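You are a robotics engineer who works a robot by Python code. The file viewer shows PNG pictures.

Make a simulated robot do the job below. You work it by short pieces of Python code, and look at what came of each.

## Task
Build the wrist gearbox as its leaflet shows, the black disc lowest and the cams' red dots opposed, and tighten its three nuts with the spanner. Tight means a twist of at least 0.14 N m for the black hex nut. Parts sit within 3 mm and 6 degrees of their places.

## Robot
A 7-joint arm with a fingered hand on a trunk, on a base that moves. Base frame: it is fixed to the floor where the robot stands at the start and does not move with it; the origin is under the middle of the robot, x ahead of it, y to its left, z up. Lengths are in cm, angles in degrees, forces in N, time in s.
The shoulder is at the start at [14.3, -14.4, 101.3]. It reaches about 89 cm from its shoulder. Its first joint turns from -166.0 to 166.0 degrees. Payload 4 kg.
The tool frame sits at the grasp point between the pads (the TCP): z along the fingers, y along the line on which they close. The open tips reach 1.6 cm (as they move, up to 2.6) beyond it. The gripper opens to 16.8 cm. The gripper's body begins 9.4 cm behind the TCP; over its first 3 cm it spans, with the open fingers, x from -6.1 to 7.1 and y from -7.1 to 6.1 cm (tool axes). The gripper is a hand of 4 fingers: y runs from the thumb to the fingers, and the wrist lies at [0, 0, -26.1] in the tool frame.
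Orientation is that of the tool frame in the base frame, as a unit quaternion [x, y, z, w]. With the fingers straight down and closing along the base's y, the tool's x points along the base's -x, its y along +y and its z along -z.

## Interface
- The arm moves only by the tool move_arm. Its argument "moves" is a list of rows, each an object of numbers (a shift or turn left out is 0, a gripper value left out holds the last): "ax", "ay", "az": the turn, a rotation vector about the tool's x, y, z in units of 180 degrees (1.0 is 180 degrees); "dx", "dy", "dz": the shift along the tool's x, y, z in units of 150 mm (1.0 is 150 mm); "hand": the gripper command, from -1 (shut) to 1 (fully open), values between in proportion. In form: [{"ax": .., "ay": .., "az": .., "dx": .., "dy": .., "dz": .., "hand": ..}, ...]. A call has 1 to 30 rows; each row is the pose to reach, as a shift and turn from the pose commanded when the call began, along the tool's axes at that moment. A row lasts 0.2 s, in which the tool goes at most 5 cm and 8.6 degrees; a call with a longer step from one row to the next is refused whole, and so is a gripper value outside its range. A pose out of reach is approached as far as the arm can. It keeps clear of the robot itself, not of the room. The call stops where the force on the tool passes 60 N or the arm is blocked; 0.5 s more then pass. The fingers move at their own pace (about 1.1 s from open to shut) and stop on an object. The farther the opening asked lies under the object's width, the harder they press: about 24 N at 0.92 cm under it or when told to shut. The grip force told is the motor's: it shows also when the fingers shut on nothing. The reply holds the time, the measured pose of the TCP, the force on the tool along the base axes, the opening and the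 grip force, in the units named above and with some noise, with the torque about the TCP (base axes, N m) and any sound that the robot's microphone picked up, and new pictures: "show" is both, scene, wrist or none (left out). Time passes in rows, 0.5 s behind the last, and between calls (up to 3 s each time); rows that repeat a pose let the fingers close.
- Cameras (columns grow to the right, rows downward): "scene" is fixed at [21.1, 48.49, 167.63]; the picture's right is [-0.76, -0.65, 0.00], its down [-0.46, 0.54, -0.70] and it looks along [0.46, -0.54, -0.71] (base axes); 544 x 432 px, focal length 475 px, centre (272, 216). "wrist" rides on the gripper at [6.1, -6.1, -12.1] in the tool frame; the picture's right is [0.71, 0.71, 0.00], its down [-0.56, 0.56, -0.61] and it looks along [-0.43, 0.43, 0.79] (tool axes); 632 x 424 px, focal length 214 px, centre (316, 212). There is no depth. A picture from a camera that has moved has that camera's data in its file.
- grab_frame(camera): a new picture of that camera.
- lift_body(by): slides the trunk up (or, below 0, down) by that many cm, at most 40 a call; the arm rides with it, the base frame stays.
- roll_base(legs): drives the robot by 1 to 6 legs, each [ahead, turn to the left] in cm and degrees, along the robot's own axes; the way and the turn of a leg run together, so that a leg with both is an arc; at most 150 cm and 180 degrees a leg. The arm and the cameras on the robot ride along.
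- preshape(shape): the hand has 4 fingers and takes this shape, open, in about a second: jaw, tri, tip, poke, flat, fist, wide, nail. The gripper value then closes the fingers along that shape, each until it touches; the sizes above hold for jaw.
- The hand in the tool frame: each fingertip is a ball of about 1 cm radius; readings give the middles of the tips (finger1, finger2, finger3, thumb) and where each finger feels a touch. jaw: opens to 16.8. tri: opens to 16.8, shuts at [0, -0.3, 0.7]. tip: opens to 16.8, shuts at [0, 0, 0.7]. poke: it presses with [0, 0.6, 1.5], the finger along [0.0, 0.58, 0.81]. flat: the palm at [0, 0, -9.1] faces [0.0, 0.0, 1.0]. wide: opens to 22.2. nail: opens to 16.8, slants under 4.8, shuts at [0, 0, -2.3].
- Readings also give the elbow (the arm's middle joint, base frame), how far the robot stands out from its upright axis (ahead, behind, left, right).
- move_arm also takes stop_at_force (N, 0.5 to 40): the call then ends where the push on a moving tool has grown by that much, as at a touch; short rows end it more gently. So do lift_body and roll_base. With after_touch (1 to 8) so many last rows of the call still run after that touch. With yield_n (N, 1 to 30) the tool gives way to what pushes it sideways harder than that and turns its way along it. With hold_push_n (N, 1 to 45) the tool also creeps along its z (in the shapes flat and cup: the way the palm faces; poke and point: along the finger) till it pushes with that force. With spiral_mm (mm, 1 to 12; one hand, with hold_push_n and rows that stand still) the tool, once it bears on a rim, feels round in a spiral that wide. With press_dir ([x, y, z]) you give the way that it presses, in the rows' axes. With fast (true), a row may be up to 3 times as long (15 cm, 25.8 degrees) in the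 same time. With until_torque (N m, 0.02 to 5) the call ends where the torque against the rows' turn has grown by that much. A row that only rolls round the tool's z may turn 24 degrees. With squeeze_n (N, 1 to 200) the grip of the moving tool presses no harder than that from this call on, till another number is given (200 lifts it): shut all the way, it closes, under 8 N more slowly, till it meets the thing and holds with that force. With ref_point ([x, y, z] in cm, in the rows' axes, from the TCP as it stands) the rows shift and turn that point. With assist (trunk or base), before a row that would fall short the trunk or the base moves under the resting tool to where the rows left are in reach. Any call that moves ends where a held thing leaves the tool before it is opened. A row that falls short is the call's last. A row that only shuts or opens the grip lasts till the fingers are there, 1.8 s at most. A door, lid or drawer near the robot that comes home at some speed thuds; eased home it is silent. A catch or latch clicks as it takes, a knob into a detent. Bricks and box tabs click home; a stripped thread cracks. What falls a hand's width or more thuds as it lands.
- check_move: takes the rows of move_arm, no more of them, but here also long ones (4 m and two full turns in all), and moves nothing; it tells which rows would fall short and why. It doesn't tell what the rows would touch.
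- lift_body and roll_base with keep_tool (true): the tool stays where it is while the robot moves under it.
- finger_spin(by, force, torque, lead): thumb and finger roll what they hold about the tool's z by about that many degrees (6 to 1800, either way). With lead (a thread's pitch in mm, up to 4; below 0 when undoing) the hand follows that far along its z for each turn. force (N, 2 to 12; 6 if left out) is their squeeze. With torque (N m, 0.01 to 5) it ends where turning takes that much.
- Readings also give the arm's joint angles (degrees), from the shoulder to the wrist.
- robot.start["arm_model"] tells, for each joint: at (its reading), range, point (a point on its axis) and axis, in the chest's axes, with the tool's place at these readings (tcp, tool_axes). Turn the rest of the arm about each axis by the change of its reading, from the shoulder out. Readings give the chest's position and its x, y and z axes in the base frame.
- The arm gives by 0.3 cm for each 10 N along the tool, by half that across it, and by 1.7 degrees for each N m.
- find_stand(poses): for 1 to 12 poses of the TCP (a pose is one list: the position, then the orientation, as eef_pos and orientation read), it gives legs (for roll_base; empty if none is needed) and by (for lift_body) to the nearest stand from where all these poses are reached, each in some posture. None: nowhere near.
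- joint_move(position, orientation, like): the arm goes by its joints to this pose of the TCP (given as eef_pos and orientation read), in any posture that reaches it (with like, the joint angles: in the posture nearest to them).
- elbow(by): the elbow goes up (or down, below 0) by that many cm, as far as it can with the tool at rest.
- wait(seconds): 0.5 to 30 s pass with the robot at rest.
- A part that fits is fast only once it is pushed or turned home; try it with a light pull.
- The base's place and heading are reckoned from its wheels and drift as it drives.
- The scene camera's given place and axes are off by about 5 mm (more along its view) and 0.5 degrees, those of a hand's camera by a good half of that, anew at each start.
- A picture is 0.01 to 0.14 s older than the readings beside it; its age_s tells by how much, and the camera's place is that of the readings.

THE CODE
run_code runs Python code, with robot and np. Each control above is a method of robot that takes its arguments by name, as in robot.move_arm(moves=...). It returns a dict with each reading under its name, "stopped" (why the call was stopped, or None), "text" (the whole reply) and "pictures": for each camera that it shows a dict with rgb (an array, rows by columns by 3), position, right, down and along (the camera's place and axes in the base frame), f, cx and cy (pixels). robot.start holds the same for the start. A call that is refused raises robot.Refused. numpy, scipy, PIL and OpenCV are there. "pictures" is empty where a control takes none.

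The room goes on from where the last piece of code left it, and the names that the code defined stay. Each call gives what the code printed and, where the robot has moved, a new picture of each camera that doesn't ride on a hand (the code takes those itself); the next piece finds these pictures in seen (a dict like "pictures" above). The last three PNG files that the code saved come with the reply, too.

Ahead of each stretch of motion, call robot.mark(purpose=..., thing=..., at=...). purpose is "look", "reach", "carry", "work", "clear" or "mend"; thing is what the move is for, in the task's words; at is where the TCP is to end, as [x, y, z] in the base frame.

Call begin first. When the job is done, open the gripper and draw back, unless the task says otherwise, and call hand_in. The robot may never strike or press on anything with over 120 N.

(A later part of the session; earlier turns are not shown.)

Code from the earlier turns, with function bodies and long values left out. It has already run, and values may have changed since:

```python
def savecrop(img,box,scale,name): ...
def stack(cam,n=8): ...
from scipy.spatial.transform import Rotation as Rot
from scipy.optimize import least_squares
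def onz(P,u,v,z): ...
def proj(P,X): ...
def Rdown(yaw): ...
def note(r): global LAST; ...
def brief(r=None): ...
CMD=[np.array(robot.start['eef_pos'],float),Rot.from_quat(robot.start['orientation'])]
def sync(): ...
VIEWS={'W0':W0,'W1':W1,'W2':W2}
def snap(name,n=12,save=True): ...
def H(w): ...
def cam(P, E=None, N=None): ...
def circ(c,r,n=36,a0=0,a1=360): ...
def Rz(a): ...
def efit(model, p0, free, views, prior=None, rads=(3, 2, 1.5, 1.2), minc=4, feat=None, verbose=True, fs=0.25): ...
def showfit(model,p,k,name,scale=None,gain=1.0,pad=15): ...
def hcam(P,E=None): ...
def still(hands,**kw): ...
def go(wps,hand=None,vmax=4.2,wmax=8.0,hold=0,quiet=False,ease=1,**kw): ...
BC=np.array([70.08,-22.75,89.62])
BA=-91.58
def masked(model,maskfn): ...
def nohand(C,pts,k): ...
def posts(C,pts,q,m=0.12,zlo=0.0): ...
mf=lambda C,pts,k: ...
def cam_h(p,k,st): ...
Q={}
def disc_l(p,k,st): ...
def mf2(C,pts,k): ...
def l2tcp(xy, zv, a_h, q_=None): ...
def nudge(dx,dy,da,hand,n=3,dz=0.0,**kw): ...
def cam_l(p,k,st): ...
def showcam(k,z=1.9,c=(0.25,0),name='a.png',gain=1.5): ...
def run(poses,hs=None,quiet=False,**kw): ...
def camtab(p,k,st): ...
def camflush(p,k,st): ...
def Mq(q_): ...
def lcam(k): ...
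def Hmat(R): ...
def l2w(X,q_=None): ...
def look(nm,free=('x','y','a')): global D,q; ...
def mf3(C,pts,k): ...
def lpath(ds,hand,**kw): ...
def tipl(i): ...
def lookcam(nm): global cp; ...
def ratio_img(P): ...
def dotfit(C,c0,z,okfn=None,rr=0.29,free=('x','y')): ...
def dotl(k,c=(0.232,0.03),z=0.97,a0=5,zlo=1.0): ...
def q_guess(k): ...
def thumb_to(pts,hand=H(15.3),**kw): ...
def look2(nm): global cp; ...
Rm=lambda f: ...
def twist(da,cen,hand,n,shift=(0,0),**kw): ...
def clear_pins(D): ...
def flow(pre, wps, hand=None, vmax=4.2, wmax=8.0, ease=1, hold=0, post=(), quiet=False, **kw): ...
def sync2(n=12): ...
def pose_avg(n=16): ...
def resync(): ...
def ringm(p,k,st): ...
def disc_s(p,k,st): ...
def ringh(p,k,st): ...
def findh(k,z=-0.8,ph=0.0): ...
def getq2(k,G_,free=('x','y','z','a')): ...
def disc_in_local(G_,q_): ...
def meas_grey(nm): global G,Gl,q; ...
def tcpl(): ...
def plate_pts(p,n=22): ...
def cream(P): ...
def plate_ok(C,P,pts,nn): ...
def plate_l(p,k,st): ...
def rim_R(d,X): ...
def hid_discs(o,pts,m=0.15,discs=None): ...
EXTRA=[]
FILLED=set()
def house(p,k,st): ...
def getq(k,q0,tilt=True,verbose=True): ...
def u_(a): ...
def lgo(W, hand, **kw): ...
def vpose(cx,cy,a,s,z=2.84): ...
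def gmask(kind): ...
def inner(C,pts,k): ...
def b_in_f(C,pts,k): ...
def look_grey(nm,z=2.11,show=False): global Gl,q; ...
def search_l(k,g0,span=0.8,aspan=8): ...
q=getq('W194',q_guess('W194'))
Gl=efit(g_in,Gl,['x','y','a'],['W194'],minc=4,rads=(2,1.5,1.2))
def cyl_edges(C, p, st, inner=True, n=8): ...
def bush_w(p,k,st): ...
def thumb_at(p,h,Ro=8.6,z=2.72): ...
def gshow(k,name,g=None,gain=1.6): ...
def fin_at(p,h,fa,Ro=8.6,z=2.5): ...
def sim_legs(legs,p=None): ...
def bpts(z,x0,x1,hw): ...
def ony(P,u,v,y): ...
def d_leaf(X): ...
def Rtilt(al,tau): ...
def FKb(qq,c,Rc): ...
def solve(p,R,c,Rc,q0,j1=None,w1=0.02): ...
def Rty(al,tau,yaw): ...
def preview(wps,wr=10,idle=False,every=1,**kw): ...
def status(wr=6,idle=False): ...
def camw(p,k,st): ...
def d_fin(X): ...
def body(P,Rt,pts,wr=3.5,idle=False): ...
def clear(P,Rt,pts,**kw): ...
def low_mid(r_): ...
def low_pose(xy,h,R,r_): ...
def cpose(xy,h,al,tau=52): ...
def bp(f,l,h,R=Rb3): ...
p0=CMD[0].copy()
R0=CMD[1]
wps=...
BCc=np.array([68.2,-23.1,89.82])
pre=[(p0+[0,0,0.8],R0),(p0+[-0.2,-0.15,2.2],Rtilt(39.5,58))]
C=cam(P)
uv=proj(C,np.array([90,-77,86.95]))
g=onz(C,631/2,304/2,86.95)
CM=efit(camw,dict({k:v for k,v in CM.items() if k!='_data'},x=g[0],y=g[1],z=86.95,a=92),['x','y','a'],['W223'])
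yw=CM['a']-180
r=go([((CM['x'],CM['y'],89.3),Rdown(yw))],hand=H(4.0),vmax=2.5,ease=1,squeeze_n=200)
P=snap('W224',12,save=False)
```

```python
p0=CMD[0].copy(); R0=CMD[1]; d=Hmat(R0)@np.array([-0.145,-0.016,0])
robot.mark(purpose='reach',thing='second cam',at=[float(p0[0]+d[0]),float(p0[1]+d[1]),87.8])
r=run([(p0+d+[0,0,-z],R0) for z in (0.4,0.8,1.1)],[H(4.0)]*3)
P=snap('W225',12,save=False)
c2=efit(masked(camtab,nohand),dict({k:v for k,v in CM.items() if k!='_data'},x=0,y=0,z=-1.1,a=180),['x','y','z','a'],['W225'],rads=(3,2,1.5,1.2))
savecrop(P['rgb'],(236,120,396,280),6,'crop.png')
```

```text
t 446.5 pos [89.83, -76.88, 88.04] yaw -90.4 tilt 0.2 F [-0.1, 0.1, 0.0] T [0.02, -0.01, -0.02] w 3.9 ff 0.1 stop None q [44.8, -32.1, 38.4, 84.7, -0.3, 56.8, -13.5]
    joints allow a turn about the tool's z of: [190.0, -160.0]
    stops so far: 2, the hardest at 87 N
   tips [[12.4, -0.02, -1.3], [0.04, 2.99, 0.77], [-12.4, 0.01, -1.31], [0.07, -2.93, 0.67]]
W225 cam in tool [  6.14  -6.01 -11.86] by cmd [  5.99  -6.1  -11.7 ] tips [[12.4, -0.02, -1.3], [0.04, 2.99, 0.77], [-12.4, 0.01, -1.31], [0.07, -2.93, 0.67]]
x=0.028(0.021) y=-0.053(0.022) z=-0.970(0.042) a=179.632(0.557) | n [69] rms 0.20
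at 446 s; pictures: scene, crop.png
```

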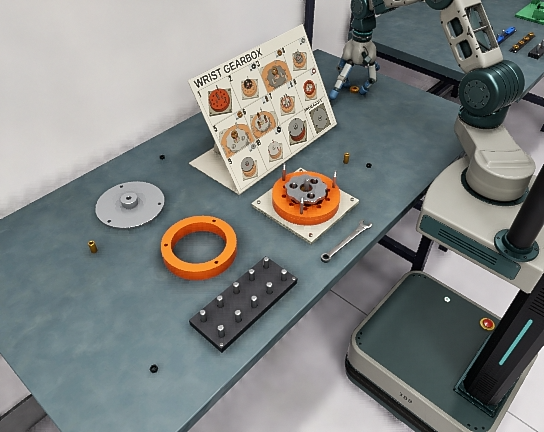

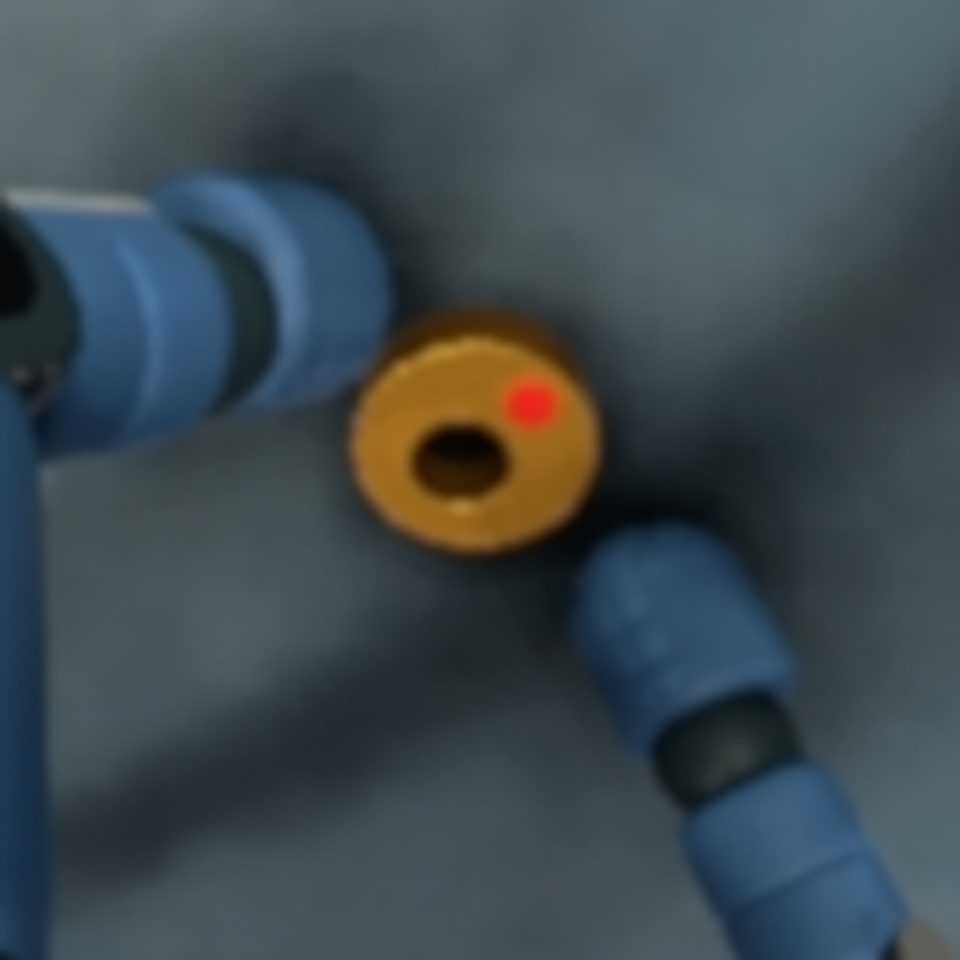

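```python
r=still([H(4.0),H(4.0),-1,-1,-1],hold_push_n=3,squeeze_n=4); sync(); print(r['fingertips'])
if 'touch' in r['text']:
    p0=CMD[0].copy(); R0=CMD[1]
    robot.mark(purpose='carry',thing='second cam',at=[68.2,-22.85,92.8])
    r=run([(p0+[0,0,z],R0) for z in (0.15,0.5,1.1,1.9)],[-1]*4)
P=snap('W226',12,save=False)
c2=efit(masked(camtab,nohand),dict({k:v for k,v in CM.items() if k!='_data'},x=0,y=0,z=-0.9,a=180),['x','y','z','a'],['W226'],rads=(3,2,1.5,1.2))
savecrop(P['rgb'],(236,120,396,280),6,'crop.png')
```

```text
t 448.6 pos [89.85, -76.89, 87.84] yaw -90.4 tilt 0.3 F [0.0, 0.1, 3.2] T [0.01, -0.04, -0.01] w 2.27 ff 4.1 stop None q [44.8, -32.1, 38.6, 84.8, -0.4, 56.4, -13.5]
    mean force: [0.15, -0.24, 1.26]
    touch: [-, [-0.1, 1.73, 1.09], -, [-0.06, -1.56, 0.88]]
    joints allow a turn about the tool's z of: [190.0, -160.0]
    stops so far: 2, the hardest at 87 N
[[10.9, -0.06, -0.19], [0.02, 2.25, 0.69], [-10.96, 0.07, -0.04], [0.04, -2.15, 0.74]]
t 449.8 pos [89.76, -76.77, 89.56] yaw -90.4 tilt 0.3 F [0.4, 0.4, -0.8] T [0.01, -0.01, 0.0] w 2.23 ff 3.3 stop None q [44.5, -31.7, 36.7, 84.2, -0.4, 59.0, -13.6]
    touch: [-, [-0.04, 1.42, 0.92], -, [-0.07, -1.42, 0.92]]
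    joints allow a turn about the tool's z of: [190.0, -160.0]
    stops so far: 2, the hardest at 87 N
   tips [[10.8, -0.04, 0.03], [0.1, 2.37, 0.78], [-10.84, -0.05, -0.07], [0.04, -2.15, 0.74]]
W226 cam in tool [  5.96  -5.99 -12.04] by cmd [  6.04  -6.08 -11.88] tips [[10.8, -0.04, 0.03], [0.1, 2.37, 0.78], [-10.84, -0.05, -0.07], [0.04, -2.15, 0.74]]
x=0.173(0.020) y=0.162(0.020) z=-1.074(0.042) a=178.772(0.644) | n [68] rms 0.25
at 450 s; pictures: scene, crop.png
```

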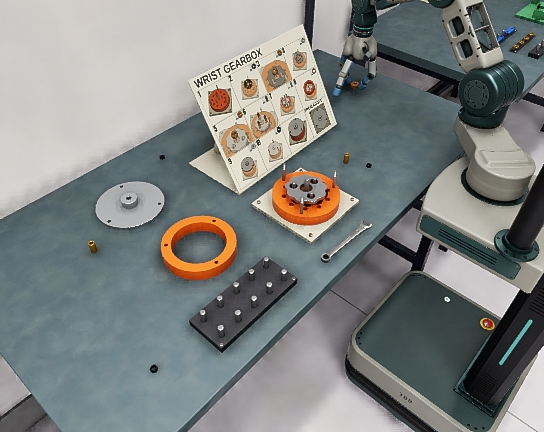

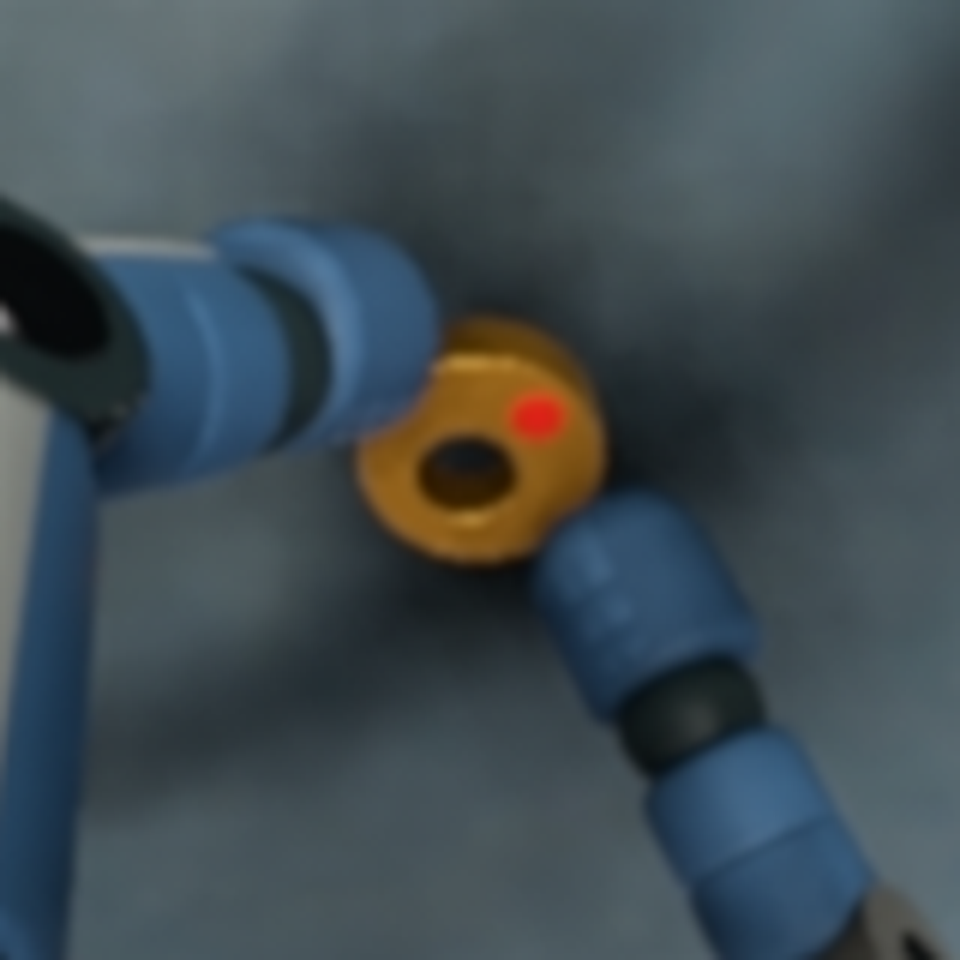

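```python
def camtilt(p,k,st):
    C=hcam(VIEWS[k]); c=np.array([p['x'],p['y'],p['z']]); M=Rot.from_rotvec(np.radians([p['tx'],p['ty'],0])).as_matrix()
    pts,tan,nn=circ((0,0,0),p['r'],48); h=circ(Rz(p['a'])@np.array([-p['e'],0,0]),p['rh'],24); dt=circ(Rz(p['a'])@np.array([p['rd'],0,0]),p['rr'],16)
    if st is None:
        v=M.T@(C['position']-c)-pts; v/=np.linalg.norm(v,axis=1)[:,None]; st=(nn*v).sum(1)>0
    low=pts[st].copy(); low[:,2]-=p['th']
    X=np.vstack([pts,low,h[0],dt[0]]); T=np.vstack([tan,tan[st],h[1],dt[1]])
    return C,X@M.T+c,T@M.T,np.ones(len(X),bool),st
cb={k:v for k,v in CM.items() if k!='_data'}
mt=masked(camtilt,nohand)
for k,z in (('W224',-2.2),('W225',-1.0),('W226',-0.95)):
    c3=efit(mt,dict(cb,x=0,y=0,z=z,a=180,tx=0,ty=0),['x','y','z','a','tx','ty'],[k],rads=(3,2,1.5,1.2))
    c4=efit(mt,dict(c3,z=z),['x','y','a','tx','ty'],[k],rads=(2,1.5,1.2))
showfit(mt,c3,'W226','fit.png')
```

```text
x=0.018(0.018) y=0.142(0.019) z=-2.610(0.047) a=177.639(0.615) tx=5.423(0.747) ty=-3.698(0.689) | n [101] rms 0.23
x=-0.156(0.010) y=-0.008(0.010) a=176.427(0.687) tx=31.220(1.690) ty=-37.042(1.343) | n [72] rms 0.26
x=0.056(0.024) y=-0.031(0.024) z=-1.032(0.052) a=179.307(0.598) tx=1.723(0.626) ty=-0.123(0.611) | n [94] rms 0.23
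x=0.040(0.004) y=-0.046(0.004) a=179.401(0.557) tx=1.455(0.529) ty=0.132(0.468) | n [88] rms 0.18
x=0.185(0.019) y=0.189(0.020) z=-1.133(0.043) a=177.881(0.686) tx=1.425(0.845) ty=-1.978(0.505) | n [79] rms 0.23
x=0.102(0.005) y=0.107(0.006) a=178.560(0.665) tx=0.618(0.873) ty=-0.945(0.537) | n [79] rms 0.25
at 450 s; pictures: fit.png
```

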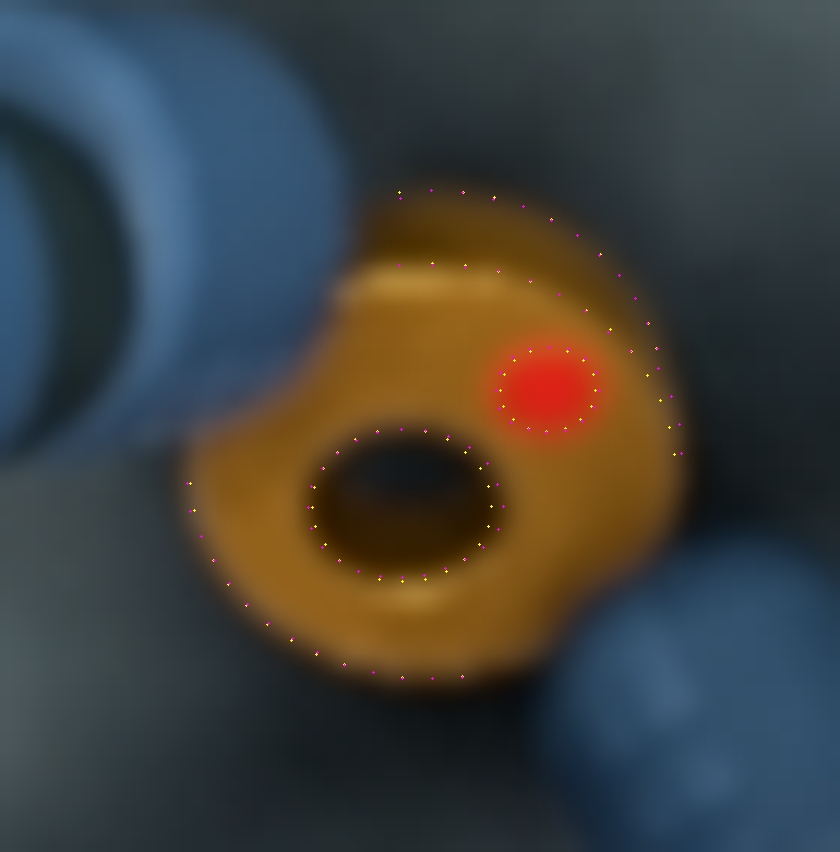

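```python
Rh=Rdown(-91.6+1.0); tgt=BCc+Rz(BA)@np.array([-0.32,-0.04,7.3])
wps=[((85,-74.5,93.5),Rdown(-90.5)),((75,-64,96.5),Rdown(-90.5)),((69.5,-44,97.8),Rh),(tgt+[0,-3,0.6],Rh),(tgt,Rh)]
preview(wps,wr=2.3,idle=True,every=2,vmax=3.8)
robot.mark(purpose='carry',thing='second cam',at=[float(tgt[0]),float(tgt[1]),92.8])
r=go(wps,hand=-1,vmax=3.8,ease=2)
P=snap('W227',16)
q=getq('W227',q_guess('W227')); print('tcp local',tcpl().round(3),'h',-q['a'])
```

```text
[ 88.5 -76.2  90.8] [ 45. -32.  33.  88.  -0.  59. -13.] e 0.00 clr 5.8 idle wall 23.1 low 91.0
[ 83.1 -72.5  94.1] [ 45. -36.  18. 104.  -0.  58. -10.] e 0.00 clr 4.0 idle wall 28.4 low 94.3
[ 78.1 -67.2  95.6] [ 45. -44.   5. 117.  -0.  57.  -2.] e 0.00 clr 8.1 idle wall 33.5 low 95.8
[ 74.2 -61.2  96.7] [ 45. -56.  -3. 125.  -0.  58.  10.] e 0.00 clr 9.3 knuckle wall 37.3 low 96.9
[ 72.3 -54.   97.1] [ 45. -71.  -3. 123.  -0.  59.  25.] e 0.00 clr 10.3 knuckle wall 39.3 low 97.3
[ 70.3 -46.8  97.6] [ 45. -84.   1. 118.  -0.  61.  39.] e 0.00 clr 12.3 knuckle wall 41.3 low 97.8
[ 69.2 -39.5  97.8] [ 45. -95.  10. 107.  -0.  63.  50.] e 0.00 clr 13.3 knuckle wall 42.4 low 98.0
[ 68.6 -32.   97.7] [  45. -103.   21.   91.   -0.   67.   57.] e 0.00 clr 13.8 knuckle wall 43.0 low 97.9
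[ 68.2 -24.6  97.4] [  44. -108.   36.   69.   -0.   75.   62.] e 0.00 clr 14.0 knuckle wall 43.4 low 97.6
t 454.0 pos [68.22, -22.68, 96.94] yaw -90.8 tilt 0.3 F [-0.6, -0.3, -0.9] T [0.02, 0.01, 0.02] w 2.28 ff 4.6 stop None q [-2.7, -59.9, 10.4, 107.7, -0.3, 61.7, 62.1]
    touch: [-, [-0.11, 1.45, 0.93], -, [-0.09, -1.5, 0.94]]
    joints allow a turn about the tool's z of: [110.0, -230.0]
    stops so far: 2, the hardest at 87 N
W227 cam in tool [  6.23  -6.19 -12.19] by cmd [  6.3   -6.1  -12.05] tips [[10.6, -0.09, -0.01], [0.07, 2.17, 0.72], [-10.59, -0.01, -0.04], [0.04, -2.15, 0.74]]
x=0.368(0.004) y=0.066(0.004) z=-7.245(0.010) a=-0.599(0.039) tx=-0.090(0.058) ty=-0.294(0.063) | n [182] rms 0.24
tcp local [-0.33 -0.08  7.25] h 0.5990720872923943
at 454 s; pictures: scene, wrist.png
```

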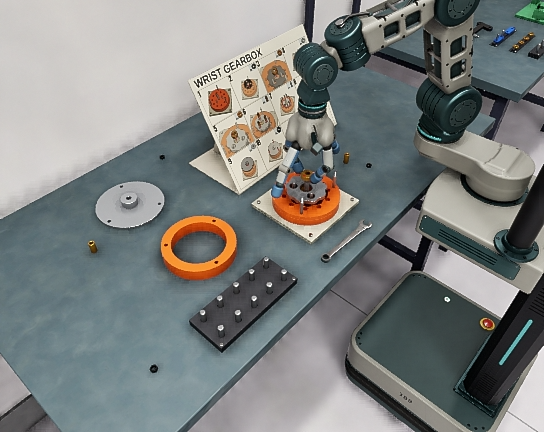

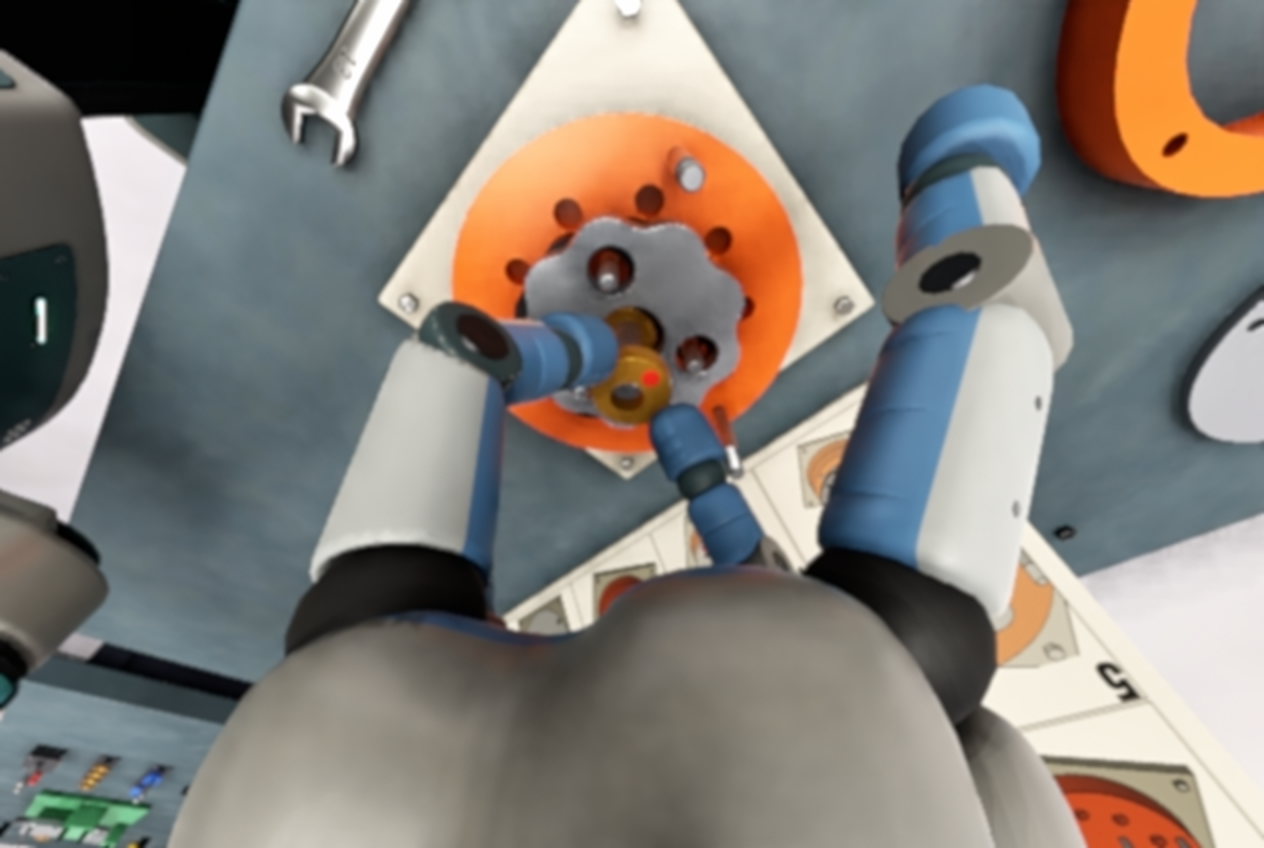

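```python
def cam_in_local(k,z=-0.92,free=('x','y','a'),p0=None):
    c=efit(mt,dict(p0 or dict(cb,x=0.08,y=0.08,a=179,tx=0,ty=0),z=z),list(free),[k],rads=(2,1.5,1.2))
    q_=Q[k]; M=Mq(q_); cc=M.T@(np.array([c['x'],c['y'],c['z']])-np.array([q_['x'],q_['y'],q_['z']])); a=c['a']-q_['a']
    hole=cc-0.26*u_(a); print('cam centre',cc.round(3),'dot az %.1f'%a,'hole',hole.round(3)); return c,cc,a,hole
c5,cc,a5,hole=cam_in_local('W227')
c6,_,_,_=cam_in_local('W227',free=('x','y','z','a','tx','ty'))
showfit(mt,c5,'W227','fit.png',gain=1.5)
print({k:round(float(v),3) for k,v in Gl.items() if k!='_data' and np.isscalar(v)})
gshow('W227','g.png',Gl);
```

```text
x=0.101(0.005) y=0.042(0.007) a=178.157(0.681) | n [70] rms 0.31
cam centre [-0.23 -0.04  6.33] dot az 178.8 hole [ 0.03 -0.04  6.33]
x=0.264(0.022) y=0.240(0.024) z=-1.355(0.053) a=177.837(0.807) tx=2.701(0.902) ty=-0.709(0.609) | n [79] rms 0.31
cam centre [-0.07  0.16  5.89] dot az 178.4 hole [0.18 0.16 5.89]
{'e': 0.241, 'rp': 0.486, 'rc': 3.204, 'rh': 0.982, 'rb': 1.533, 'th': 0.97, 'sc': 0.957, 'ph': 20.221, 'tx': 0.0, 'ty': 0.0, 'x': -0.301, 'y': -0.067, 'z': 2.0, 'a': 0.503, 'z0': 1.03, 'ch': 0.0}
at 454 s; pictures: fit.png, g.png
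```

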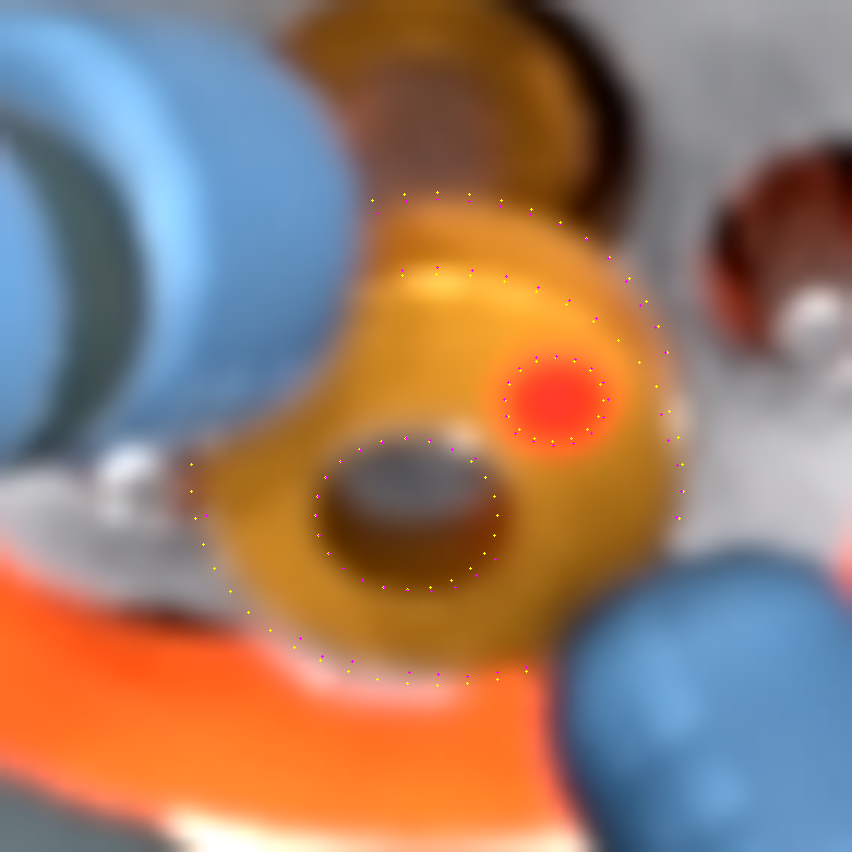

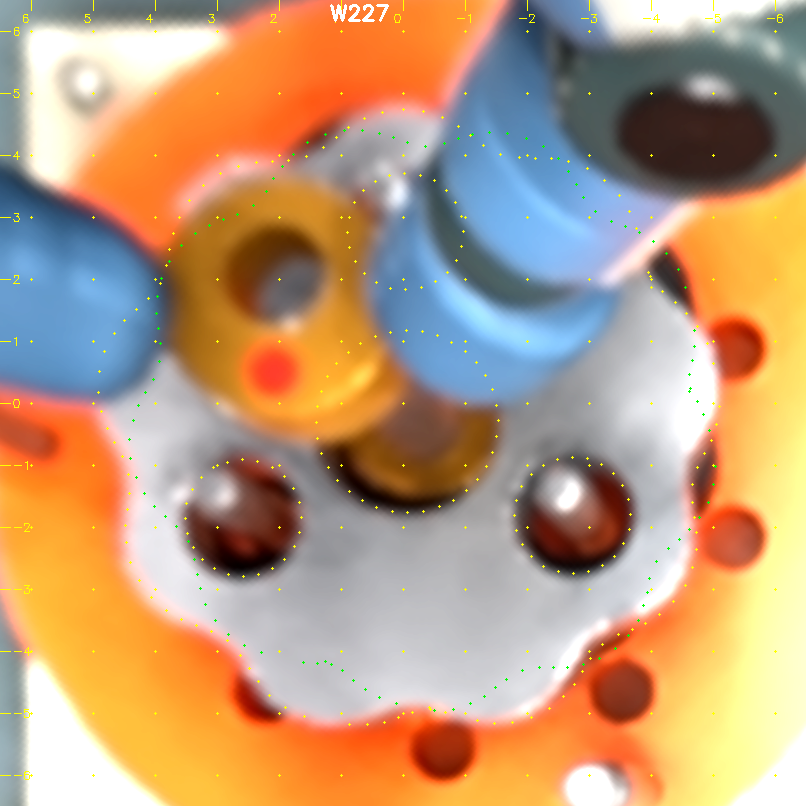

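```python
ds=[(-0.025,0.0,-0.3,1.3),(-0.025,0.0,-0.55,2.7)]+[(-0.025,0,-z,2.7) for z in (0.7,0.8,0.9,1.0,1.12,1.28,1.5,1.8,2.1,2.4,2.7,2.95)]
r=lpath(ds,-1,stop_at_force=2.0)
P=snap('W228',16,save=False); q=getq('W228',q_guess('W228')); print('tcp local',tcpl().round(3),'h',-q['a'])
c5,cc,a5,hole=cam_in_local('W228')
savecrop(P['rgb'],(236,110,396,270),6,'crop.png')
```

```text
t 456.1 pos [68.27, -22.68, 96.15] yaw -88.1 tilt 0.4 F [-0.5, 0.3, 0.2] T [0.03, 0.0, -0.01] w 2.27 ff 4.0 stop stopped in row 8: the force on the tool changed by as much as was asked; the commanded pose now lies on the row's line, as far along as the tool got q [-2.4, -60.2, 11.2, 108.4, -0.4, 60.0, 59.5]
    touch: [-, [-0.14, 1.5, 0.88], -, [-0.1, -1.44, 0.92]]
    joints allow a turn about the tool's z of: [120.0, -230.0]
    stops so far: 2, the hardest at 87 N
    stopped in row 8: the force on the tool changed by as much as was asked; the commanded pose now lies on the row's line, as far along as the tool got
   tips [[10.6, -0.09, -0.01], [0.07, 2.17, 0.72], [-10.59, -0.01, -0.04], [0.04, -2.15, 0.74]]
W228 cam in tool [  6.23  -6.   -12.03] by cmd [  6.23  -6.   -12.03] tips [[10.6, -0.09, -0.01], [0.07, 2.17, 0.72], [-10.59, -0.01, -0.04], [0.04, -2.15, 0.74]]
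x=0.341(0.004) y=0.027(0.004) z=-6.352(0.009) a=-3.298(0.040) tx=-0.155(0.057) ty=-0.449(0.060) | n [182] rms 0.24
tcp local [-0.29 -0.06  6.36] h 3.2977916906951465
x=0.090(0.005) y=0.086(0.006) a=177.312(0.596) | n [71] rms 0.27
cam centre [-0.21  0.03  5.43] dot az 180.6 hole [0.05 0.04 5.43]
at 456 s; pictures: scene, crop.png
```

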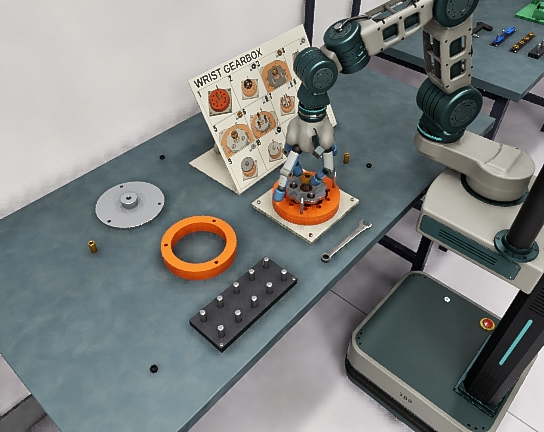

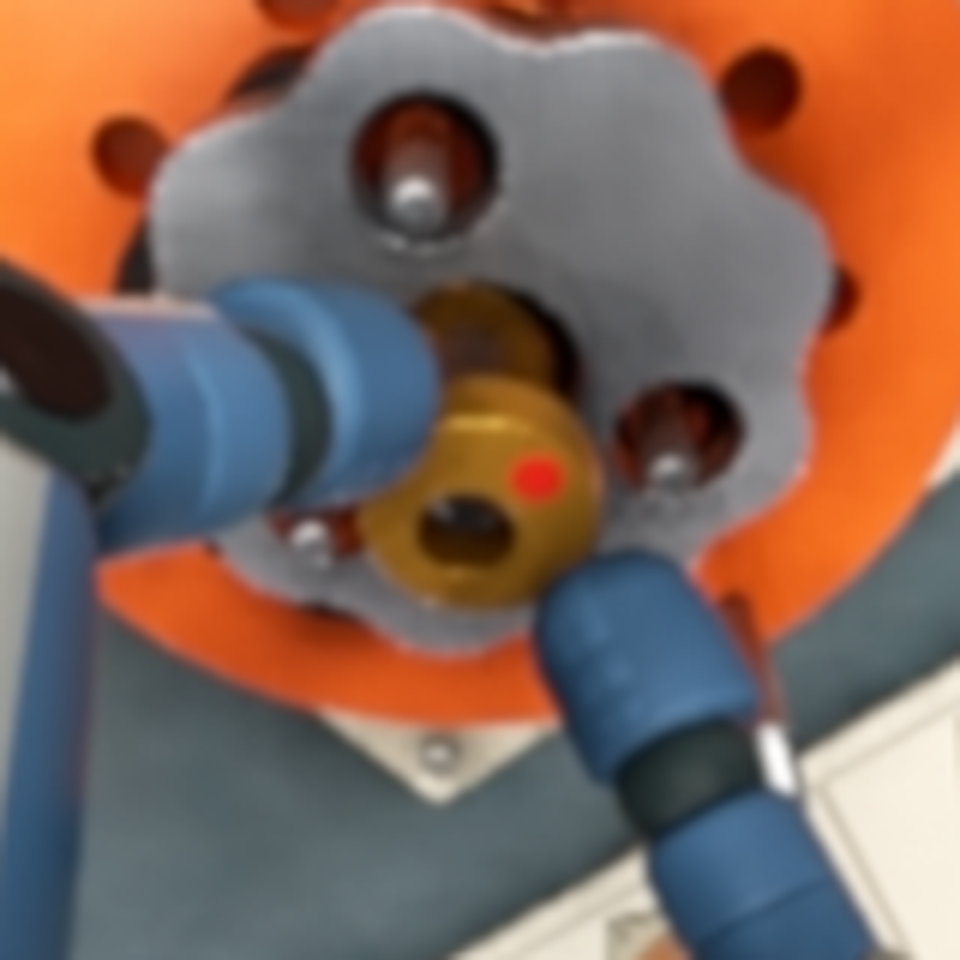

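```python
ds=[(-0.03,-0.025,0.03,0.5),(-0.065,-0.05,0,0.8)]+[(-0.065,-0.05,-z,0.8) for z in (0.08,0.18,0.3,0.45,0.65,0.9,1.2,1.5,1.8,2.05)]
r=lpath(ds,-1,stop_at_force=2.0)
P=snap('W229',16,save=False); q=getq('W229',q_guess('W229')); print('tcp local',tcpl().round(3),'h',-q['a'])
c5,cc,a5,hole=cam_in_local('W229')
savecrop(P['rgb'],(236,110,396,270),6,'crop.png')
```

```text
t 457.4 pos [68.37, -22.6, 96.25] yaw -87.4 tilt 0.3 F [-0.4, -0.5, -0.7] T [-0.02, 0.03, -0.01] w 2.08 ff 3.9 stop stopped in row 4: the held thing left the tool; the commanded pose is now the measured one q [-2.4, -60.2, 11.3, 108.2, -0.4, 60.2, 58.8]
    touch: [-, -, -, [-0.11, -1.01, 0.94]]
    joints allow a turn about the tool's z of: [120.0, -230.0]
    stops so far: 2, the hardest at 87 N
    stopped in row 4: the held thing left the tool; the commanded pose is now the measured one
   tips [[10.6, -0.09, -0.01], [0.02, 1.33, 0.42], [-10.59, -0.01, -0.04], [0.06, -1.65, 0.55]]
W229 cam in tool [  6.07  -6.26 -11.91] by cmd [  6.07  -6.26 -11.91] tips [[10.6, -0.09, -0.01], [0.02, 1.33, 0.42], [-10.59, -0.01, -0.04], [0.06, -1.65, 0.55]]
x=0.403(0.004) y=0.057(0.004) z=-6.423(0.009) a=-4.124(0.038) tx=-0.135(0.058) ty=-0.350(0.060) | n [180] rms 0.23
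tcp local [-0.36 -0.1   6.42] h 4.124466210418766
x=-0.017(0.008) y=0.050(0.016) a=170.585(1.121) | n [26] rms 0.27
cam centre [-0.38 -0.05  5.5 ] dot az 174.7 hole [-0.12 -0.07  5.5 ]
at 459 s; pictures: scene, crop.png
```

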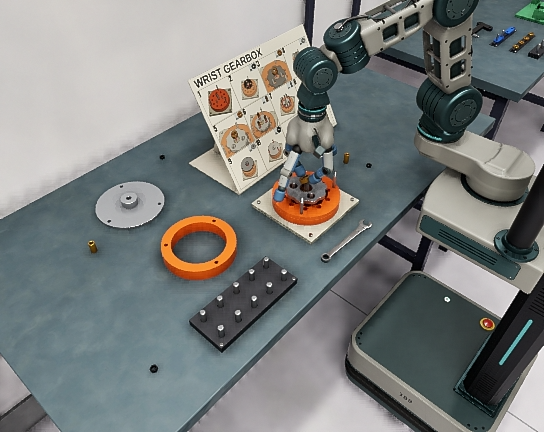

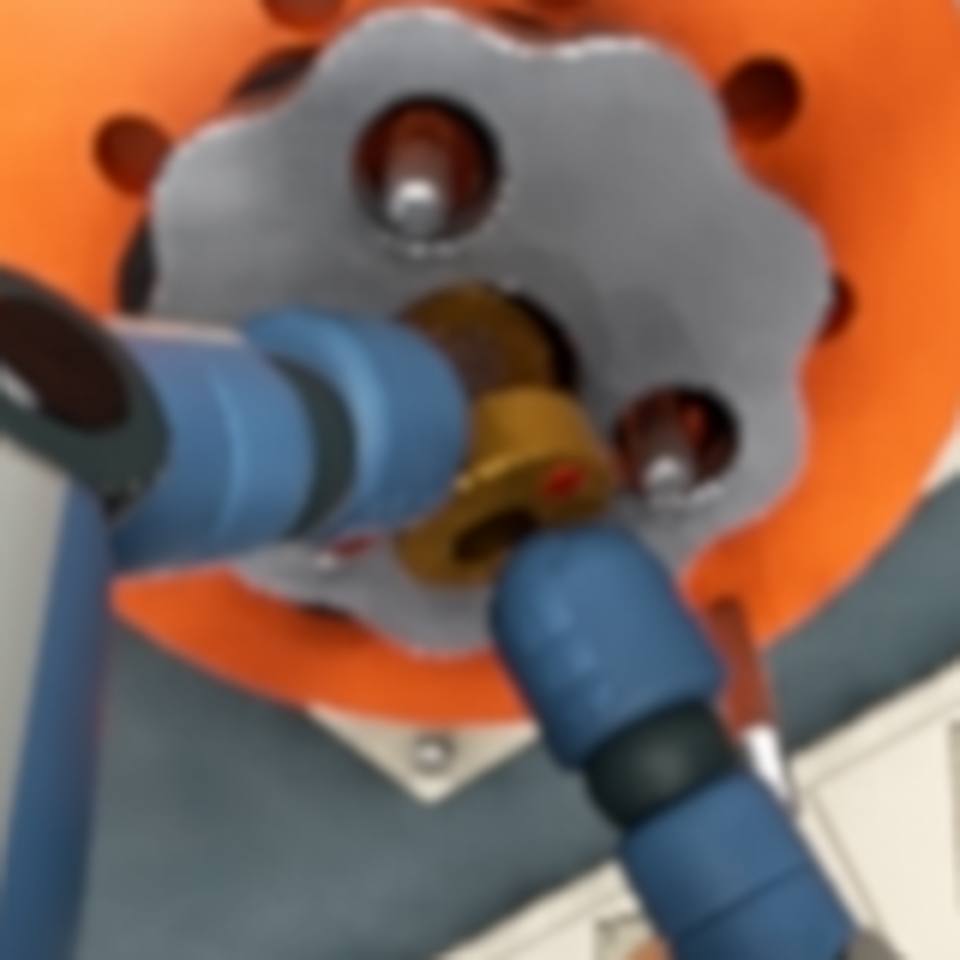

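```python
P=snap('W230',24,save=False); q=getq('W230',q_guess('W230')); print('tcp local',tcpl().round(3),'h',-q['a'])
savecrop(np.clip(P['rgb']*1.5,0,255),(286,160,356,230),14,'crop.png')
S=stack('scene',16); savecrop(S['rgb'],(280,155,340,215),14,'scene.png')
C=hcam(P)
# rough start from the dot and the hole
def pix(x,y): return np.array([236+x/6-0.5,110+y/6-0.5])
obs=np.array([pix(561,481),pix(495,539)])
def f(x):
    M=Rot.from_rotvec(np.radians([x[3],x[4],0])).as_matrix(); c=x[:3]
    X=np.array([0.955*u_(178),-0.26*u_(178)])@M.T+c
    return np.concatenate([(proj(C,X)-obs).ravel(),[(x[2]+1.1)/0.2,(x[3]+32)/10,(x[4])/10]])
s=least_squares(f,[0,0.3,-1.1,-30,0]); print(s.x)
c7=efit(mt,dict(cb,x=s.x[0],y=s.x[1],z=s.x[2],a=178,tx=s.x[3],ty=s.x[4]),['x','y','z','a','tx','ty'],['W230'],rads=(3,2,1.5,1.2),minc=3)
showfit(mt,c7,'W230','fit.png',gain=1.5)
```

```text
W230 cam in tool [  6.07  -6.26 -11.91] by cmd [  6.07  -6.26 -11.91] tips [[10.6, -0.09, -0.01], [0.02, 1.33, 0.42], [-10.59, -0.01, -0.04], [0.06, -1.65, 0.55]]
x=0.404(0.004) y=0.057(0.004) z=-6.426(0.009) a=-4.124(0.039) tx=-0.140(0.058) ty=-0.341(0.060) | n [180] rms 0.23
tcp local [-0.36 -0.1   6.43] h 4.1242821506649605
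[ -0.01   0.46  -1.12 -32.25  -1.64]
x=0.231(0.032) y=0.746(0.036) z=-1.739(0.074) a=178.348(1.380) tx=-34.357(0.671) ty=3.101(0.420) | n [68] rms 0.27
at 468 s; pictures: crop.png, scene.png, fit.png
```

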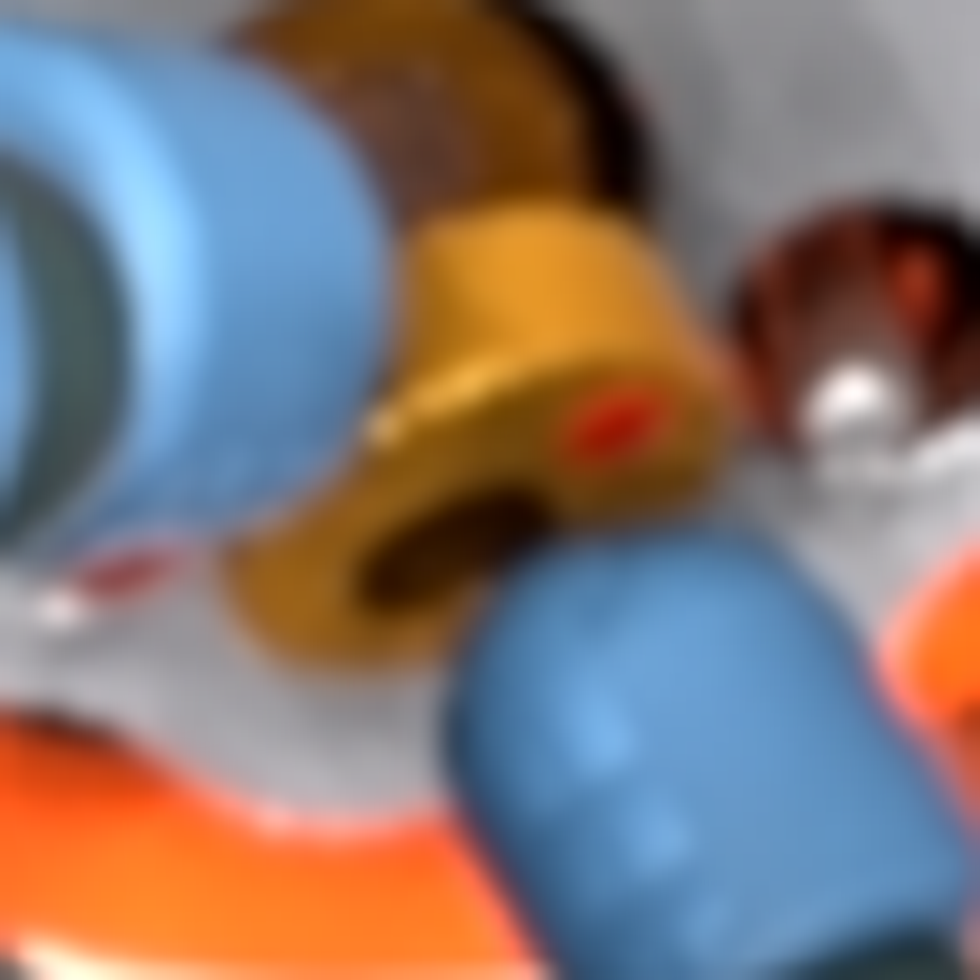

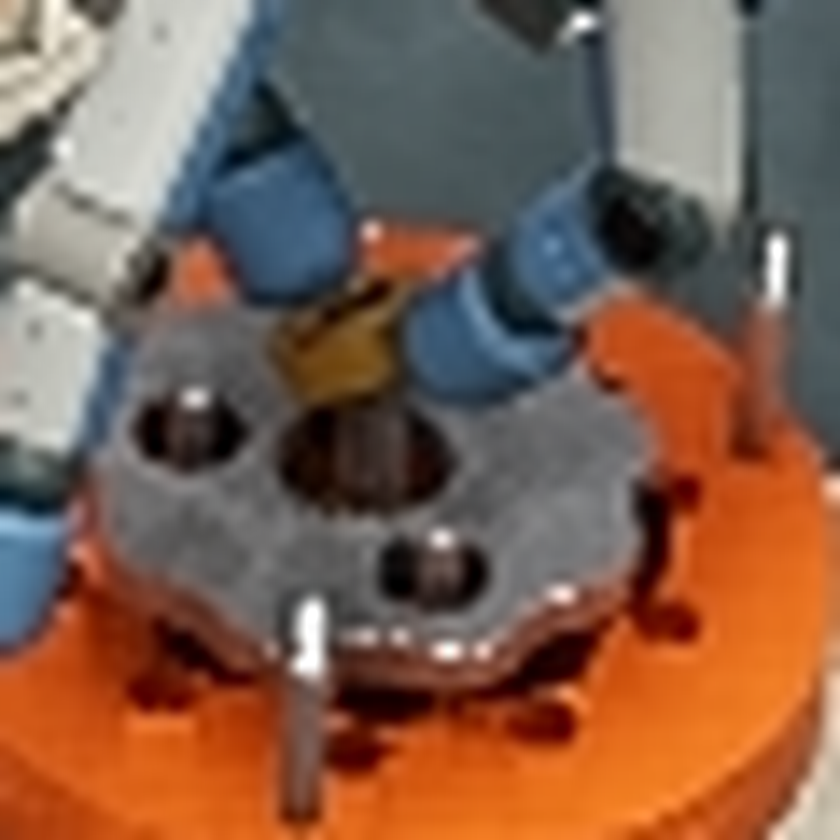

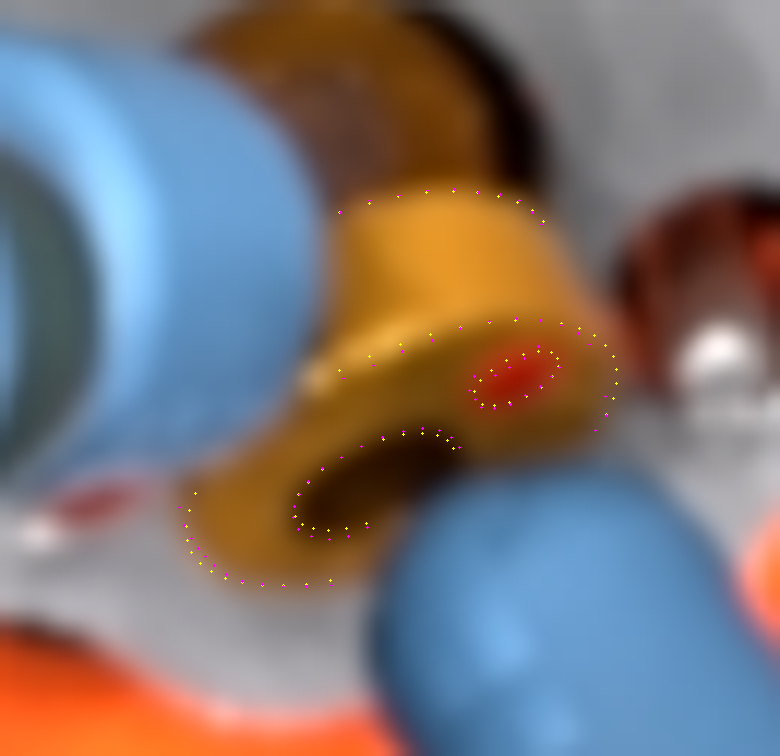

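```python
robot.mark(purpose='mend',thing='second cam',at=[float(x) for x in CMD[0]])
r=still([H(2.9)]); print(r['fingertips'])
P=snap('W231',20,save=False); q=getq('W231',q_guess('W231')); print('tcp local',tcpl().round(3),'h',-q['a'])
savecrop(np.clip(P['rgb']*1.3,0,255),(256,120,376,240),8,'crop.png')
S=stack('scene',12); savecrop(S['rgb'],(280,155,340,215),14,'scene.png')
```

```text
t 469.3 pos [68.4, -22.6, 96.23] yaw -87.4 tilt 0.3 F [0.8, 0.3, -0.3] T [0.01, 0.01, 0.02] w 2.93 ff 0.0 stop None q [-2.4, -60.2, 11.3, 108.2, -0.4, 60.2, 58.7]
    mean force: [-0.32, 0.09, 0.37]
    joints allow a turn about the tool's z of: [120.0, -230.0]
    stops so far: 2, the hardest at 87 N
[[12.42, 0.06, -1.18], [-0.03, 2.45, 0.56], [-12.33, 0.0, -1.31], [0.04, -2.41, 0.72]]
W231 cam in tool [  6.07  -6.26 -11.91] by cmd [  6.07  -6.23 -11.89] tips [[12.42, 0.06, -1.18], [-0.03, 2.45, 0.56], [-12.33, 0.0, -1.31], [0.04, -2.41, 0.72]]
x=0.395(0.004) y=0.026(0.004) z=-6.408(0.009) a=-4.105(0.038) tx=-0.125(0.058) ty=-0.375(0.060) | n [182] rms 0.24
tcp local [-0.35 -0.07  6.41] h 4.1045645908476365
at 469 s; pictures: scene, crop.png, scene.png
```

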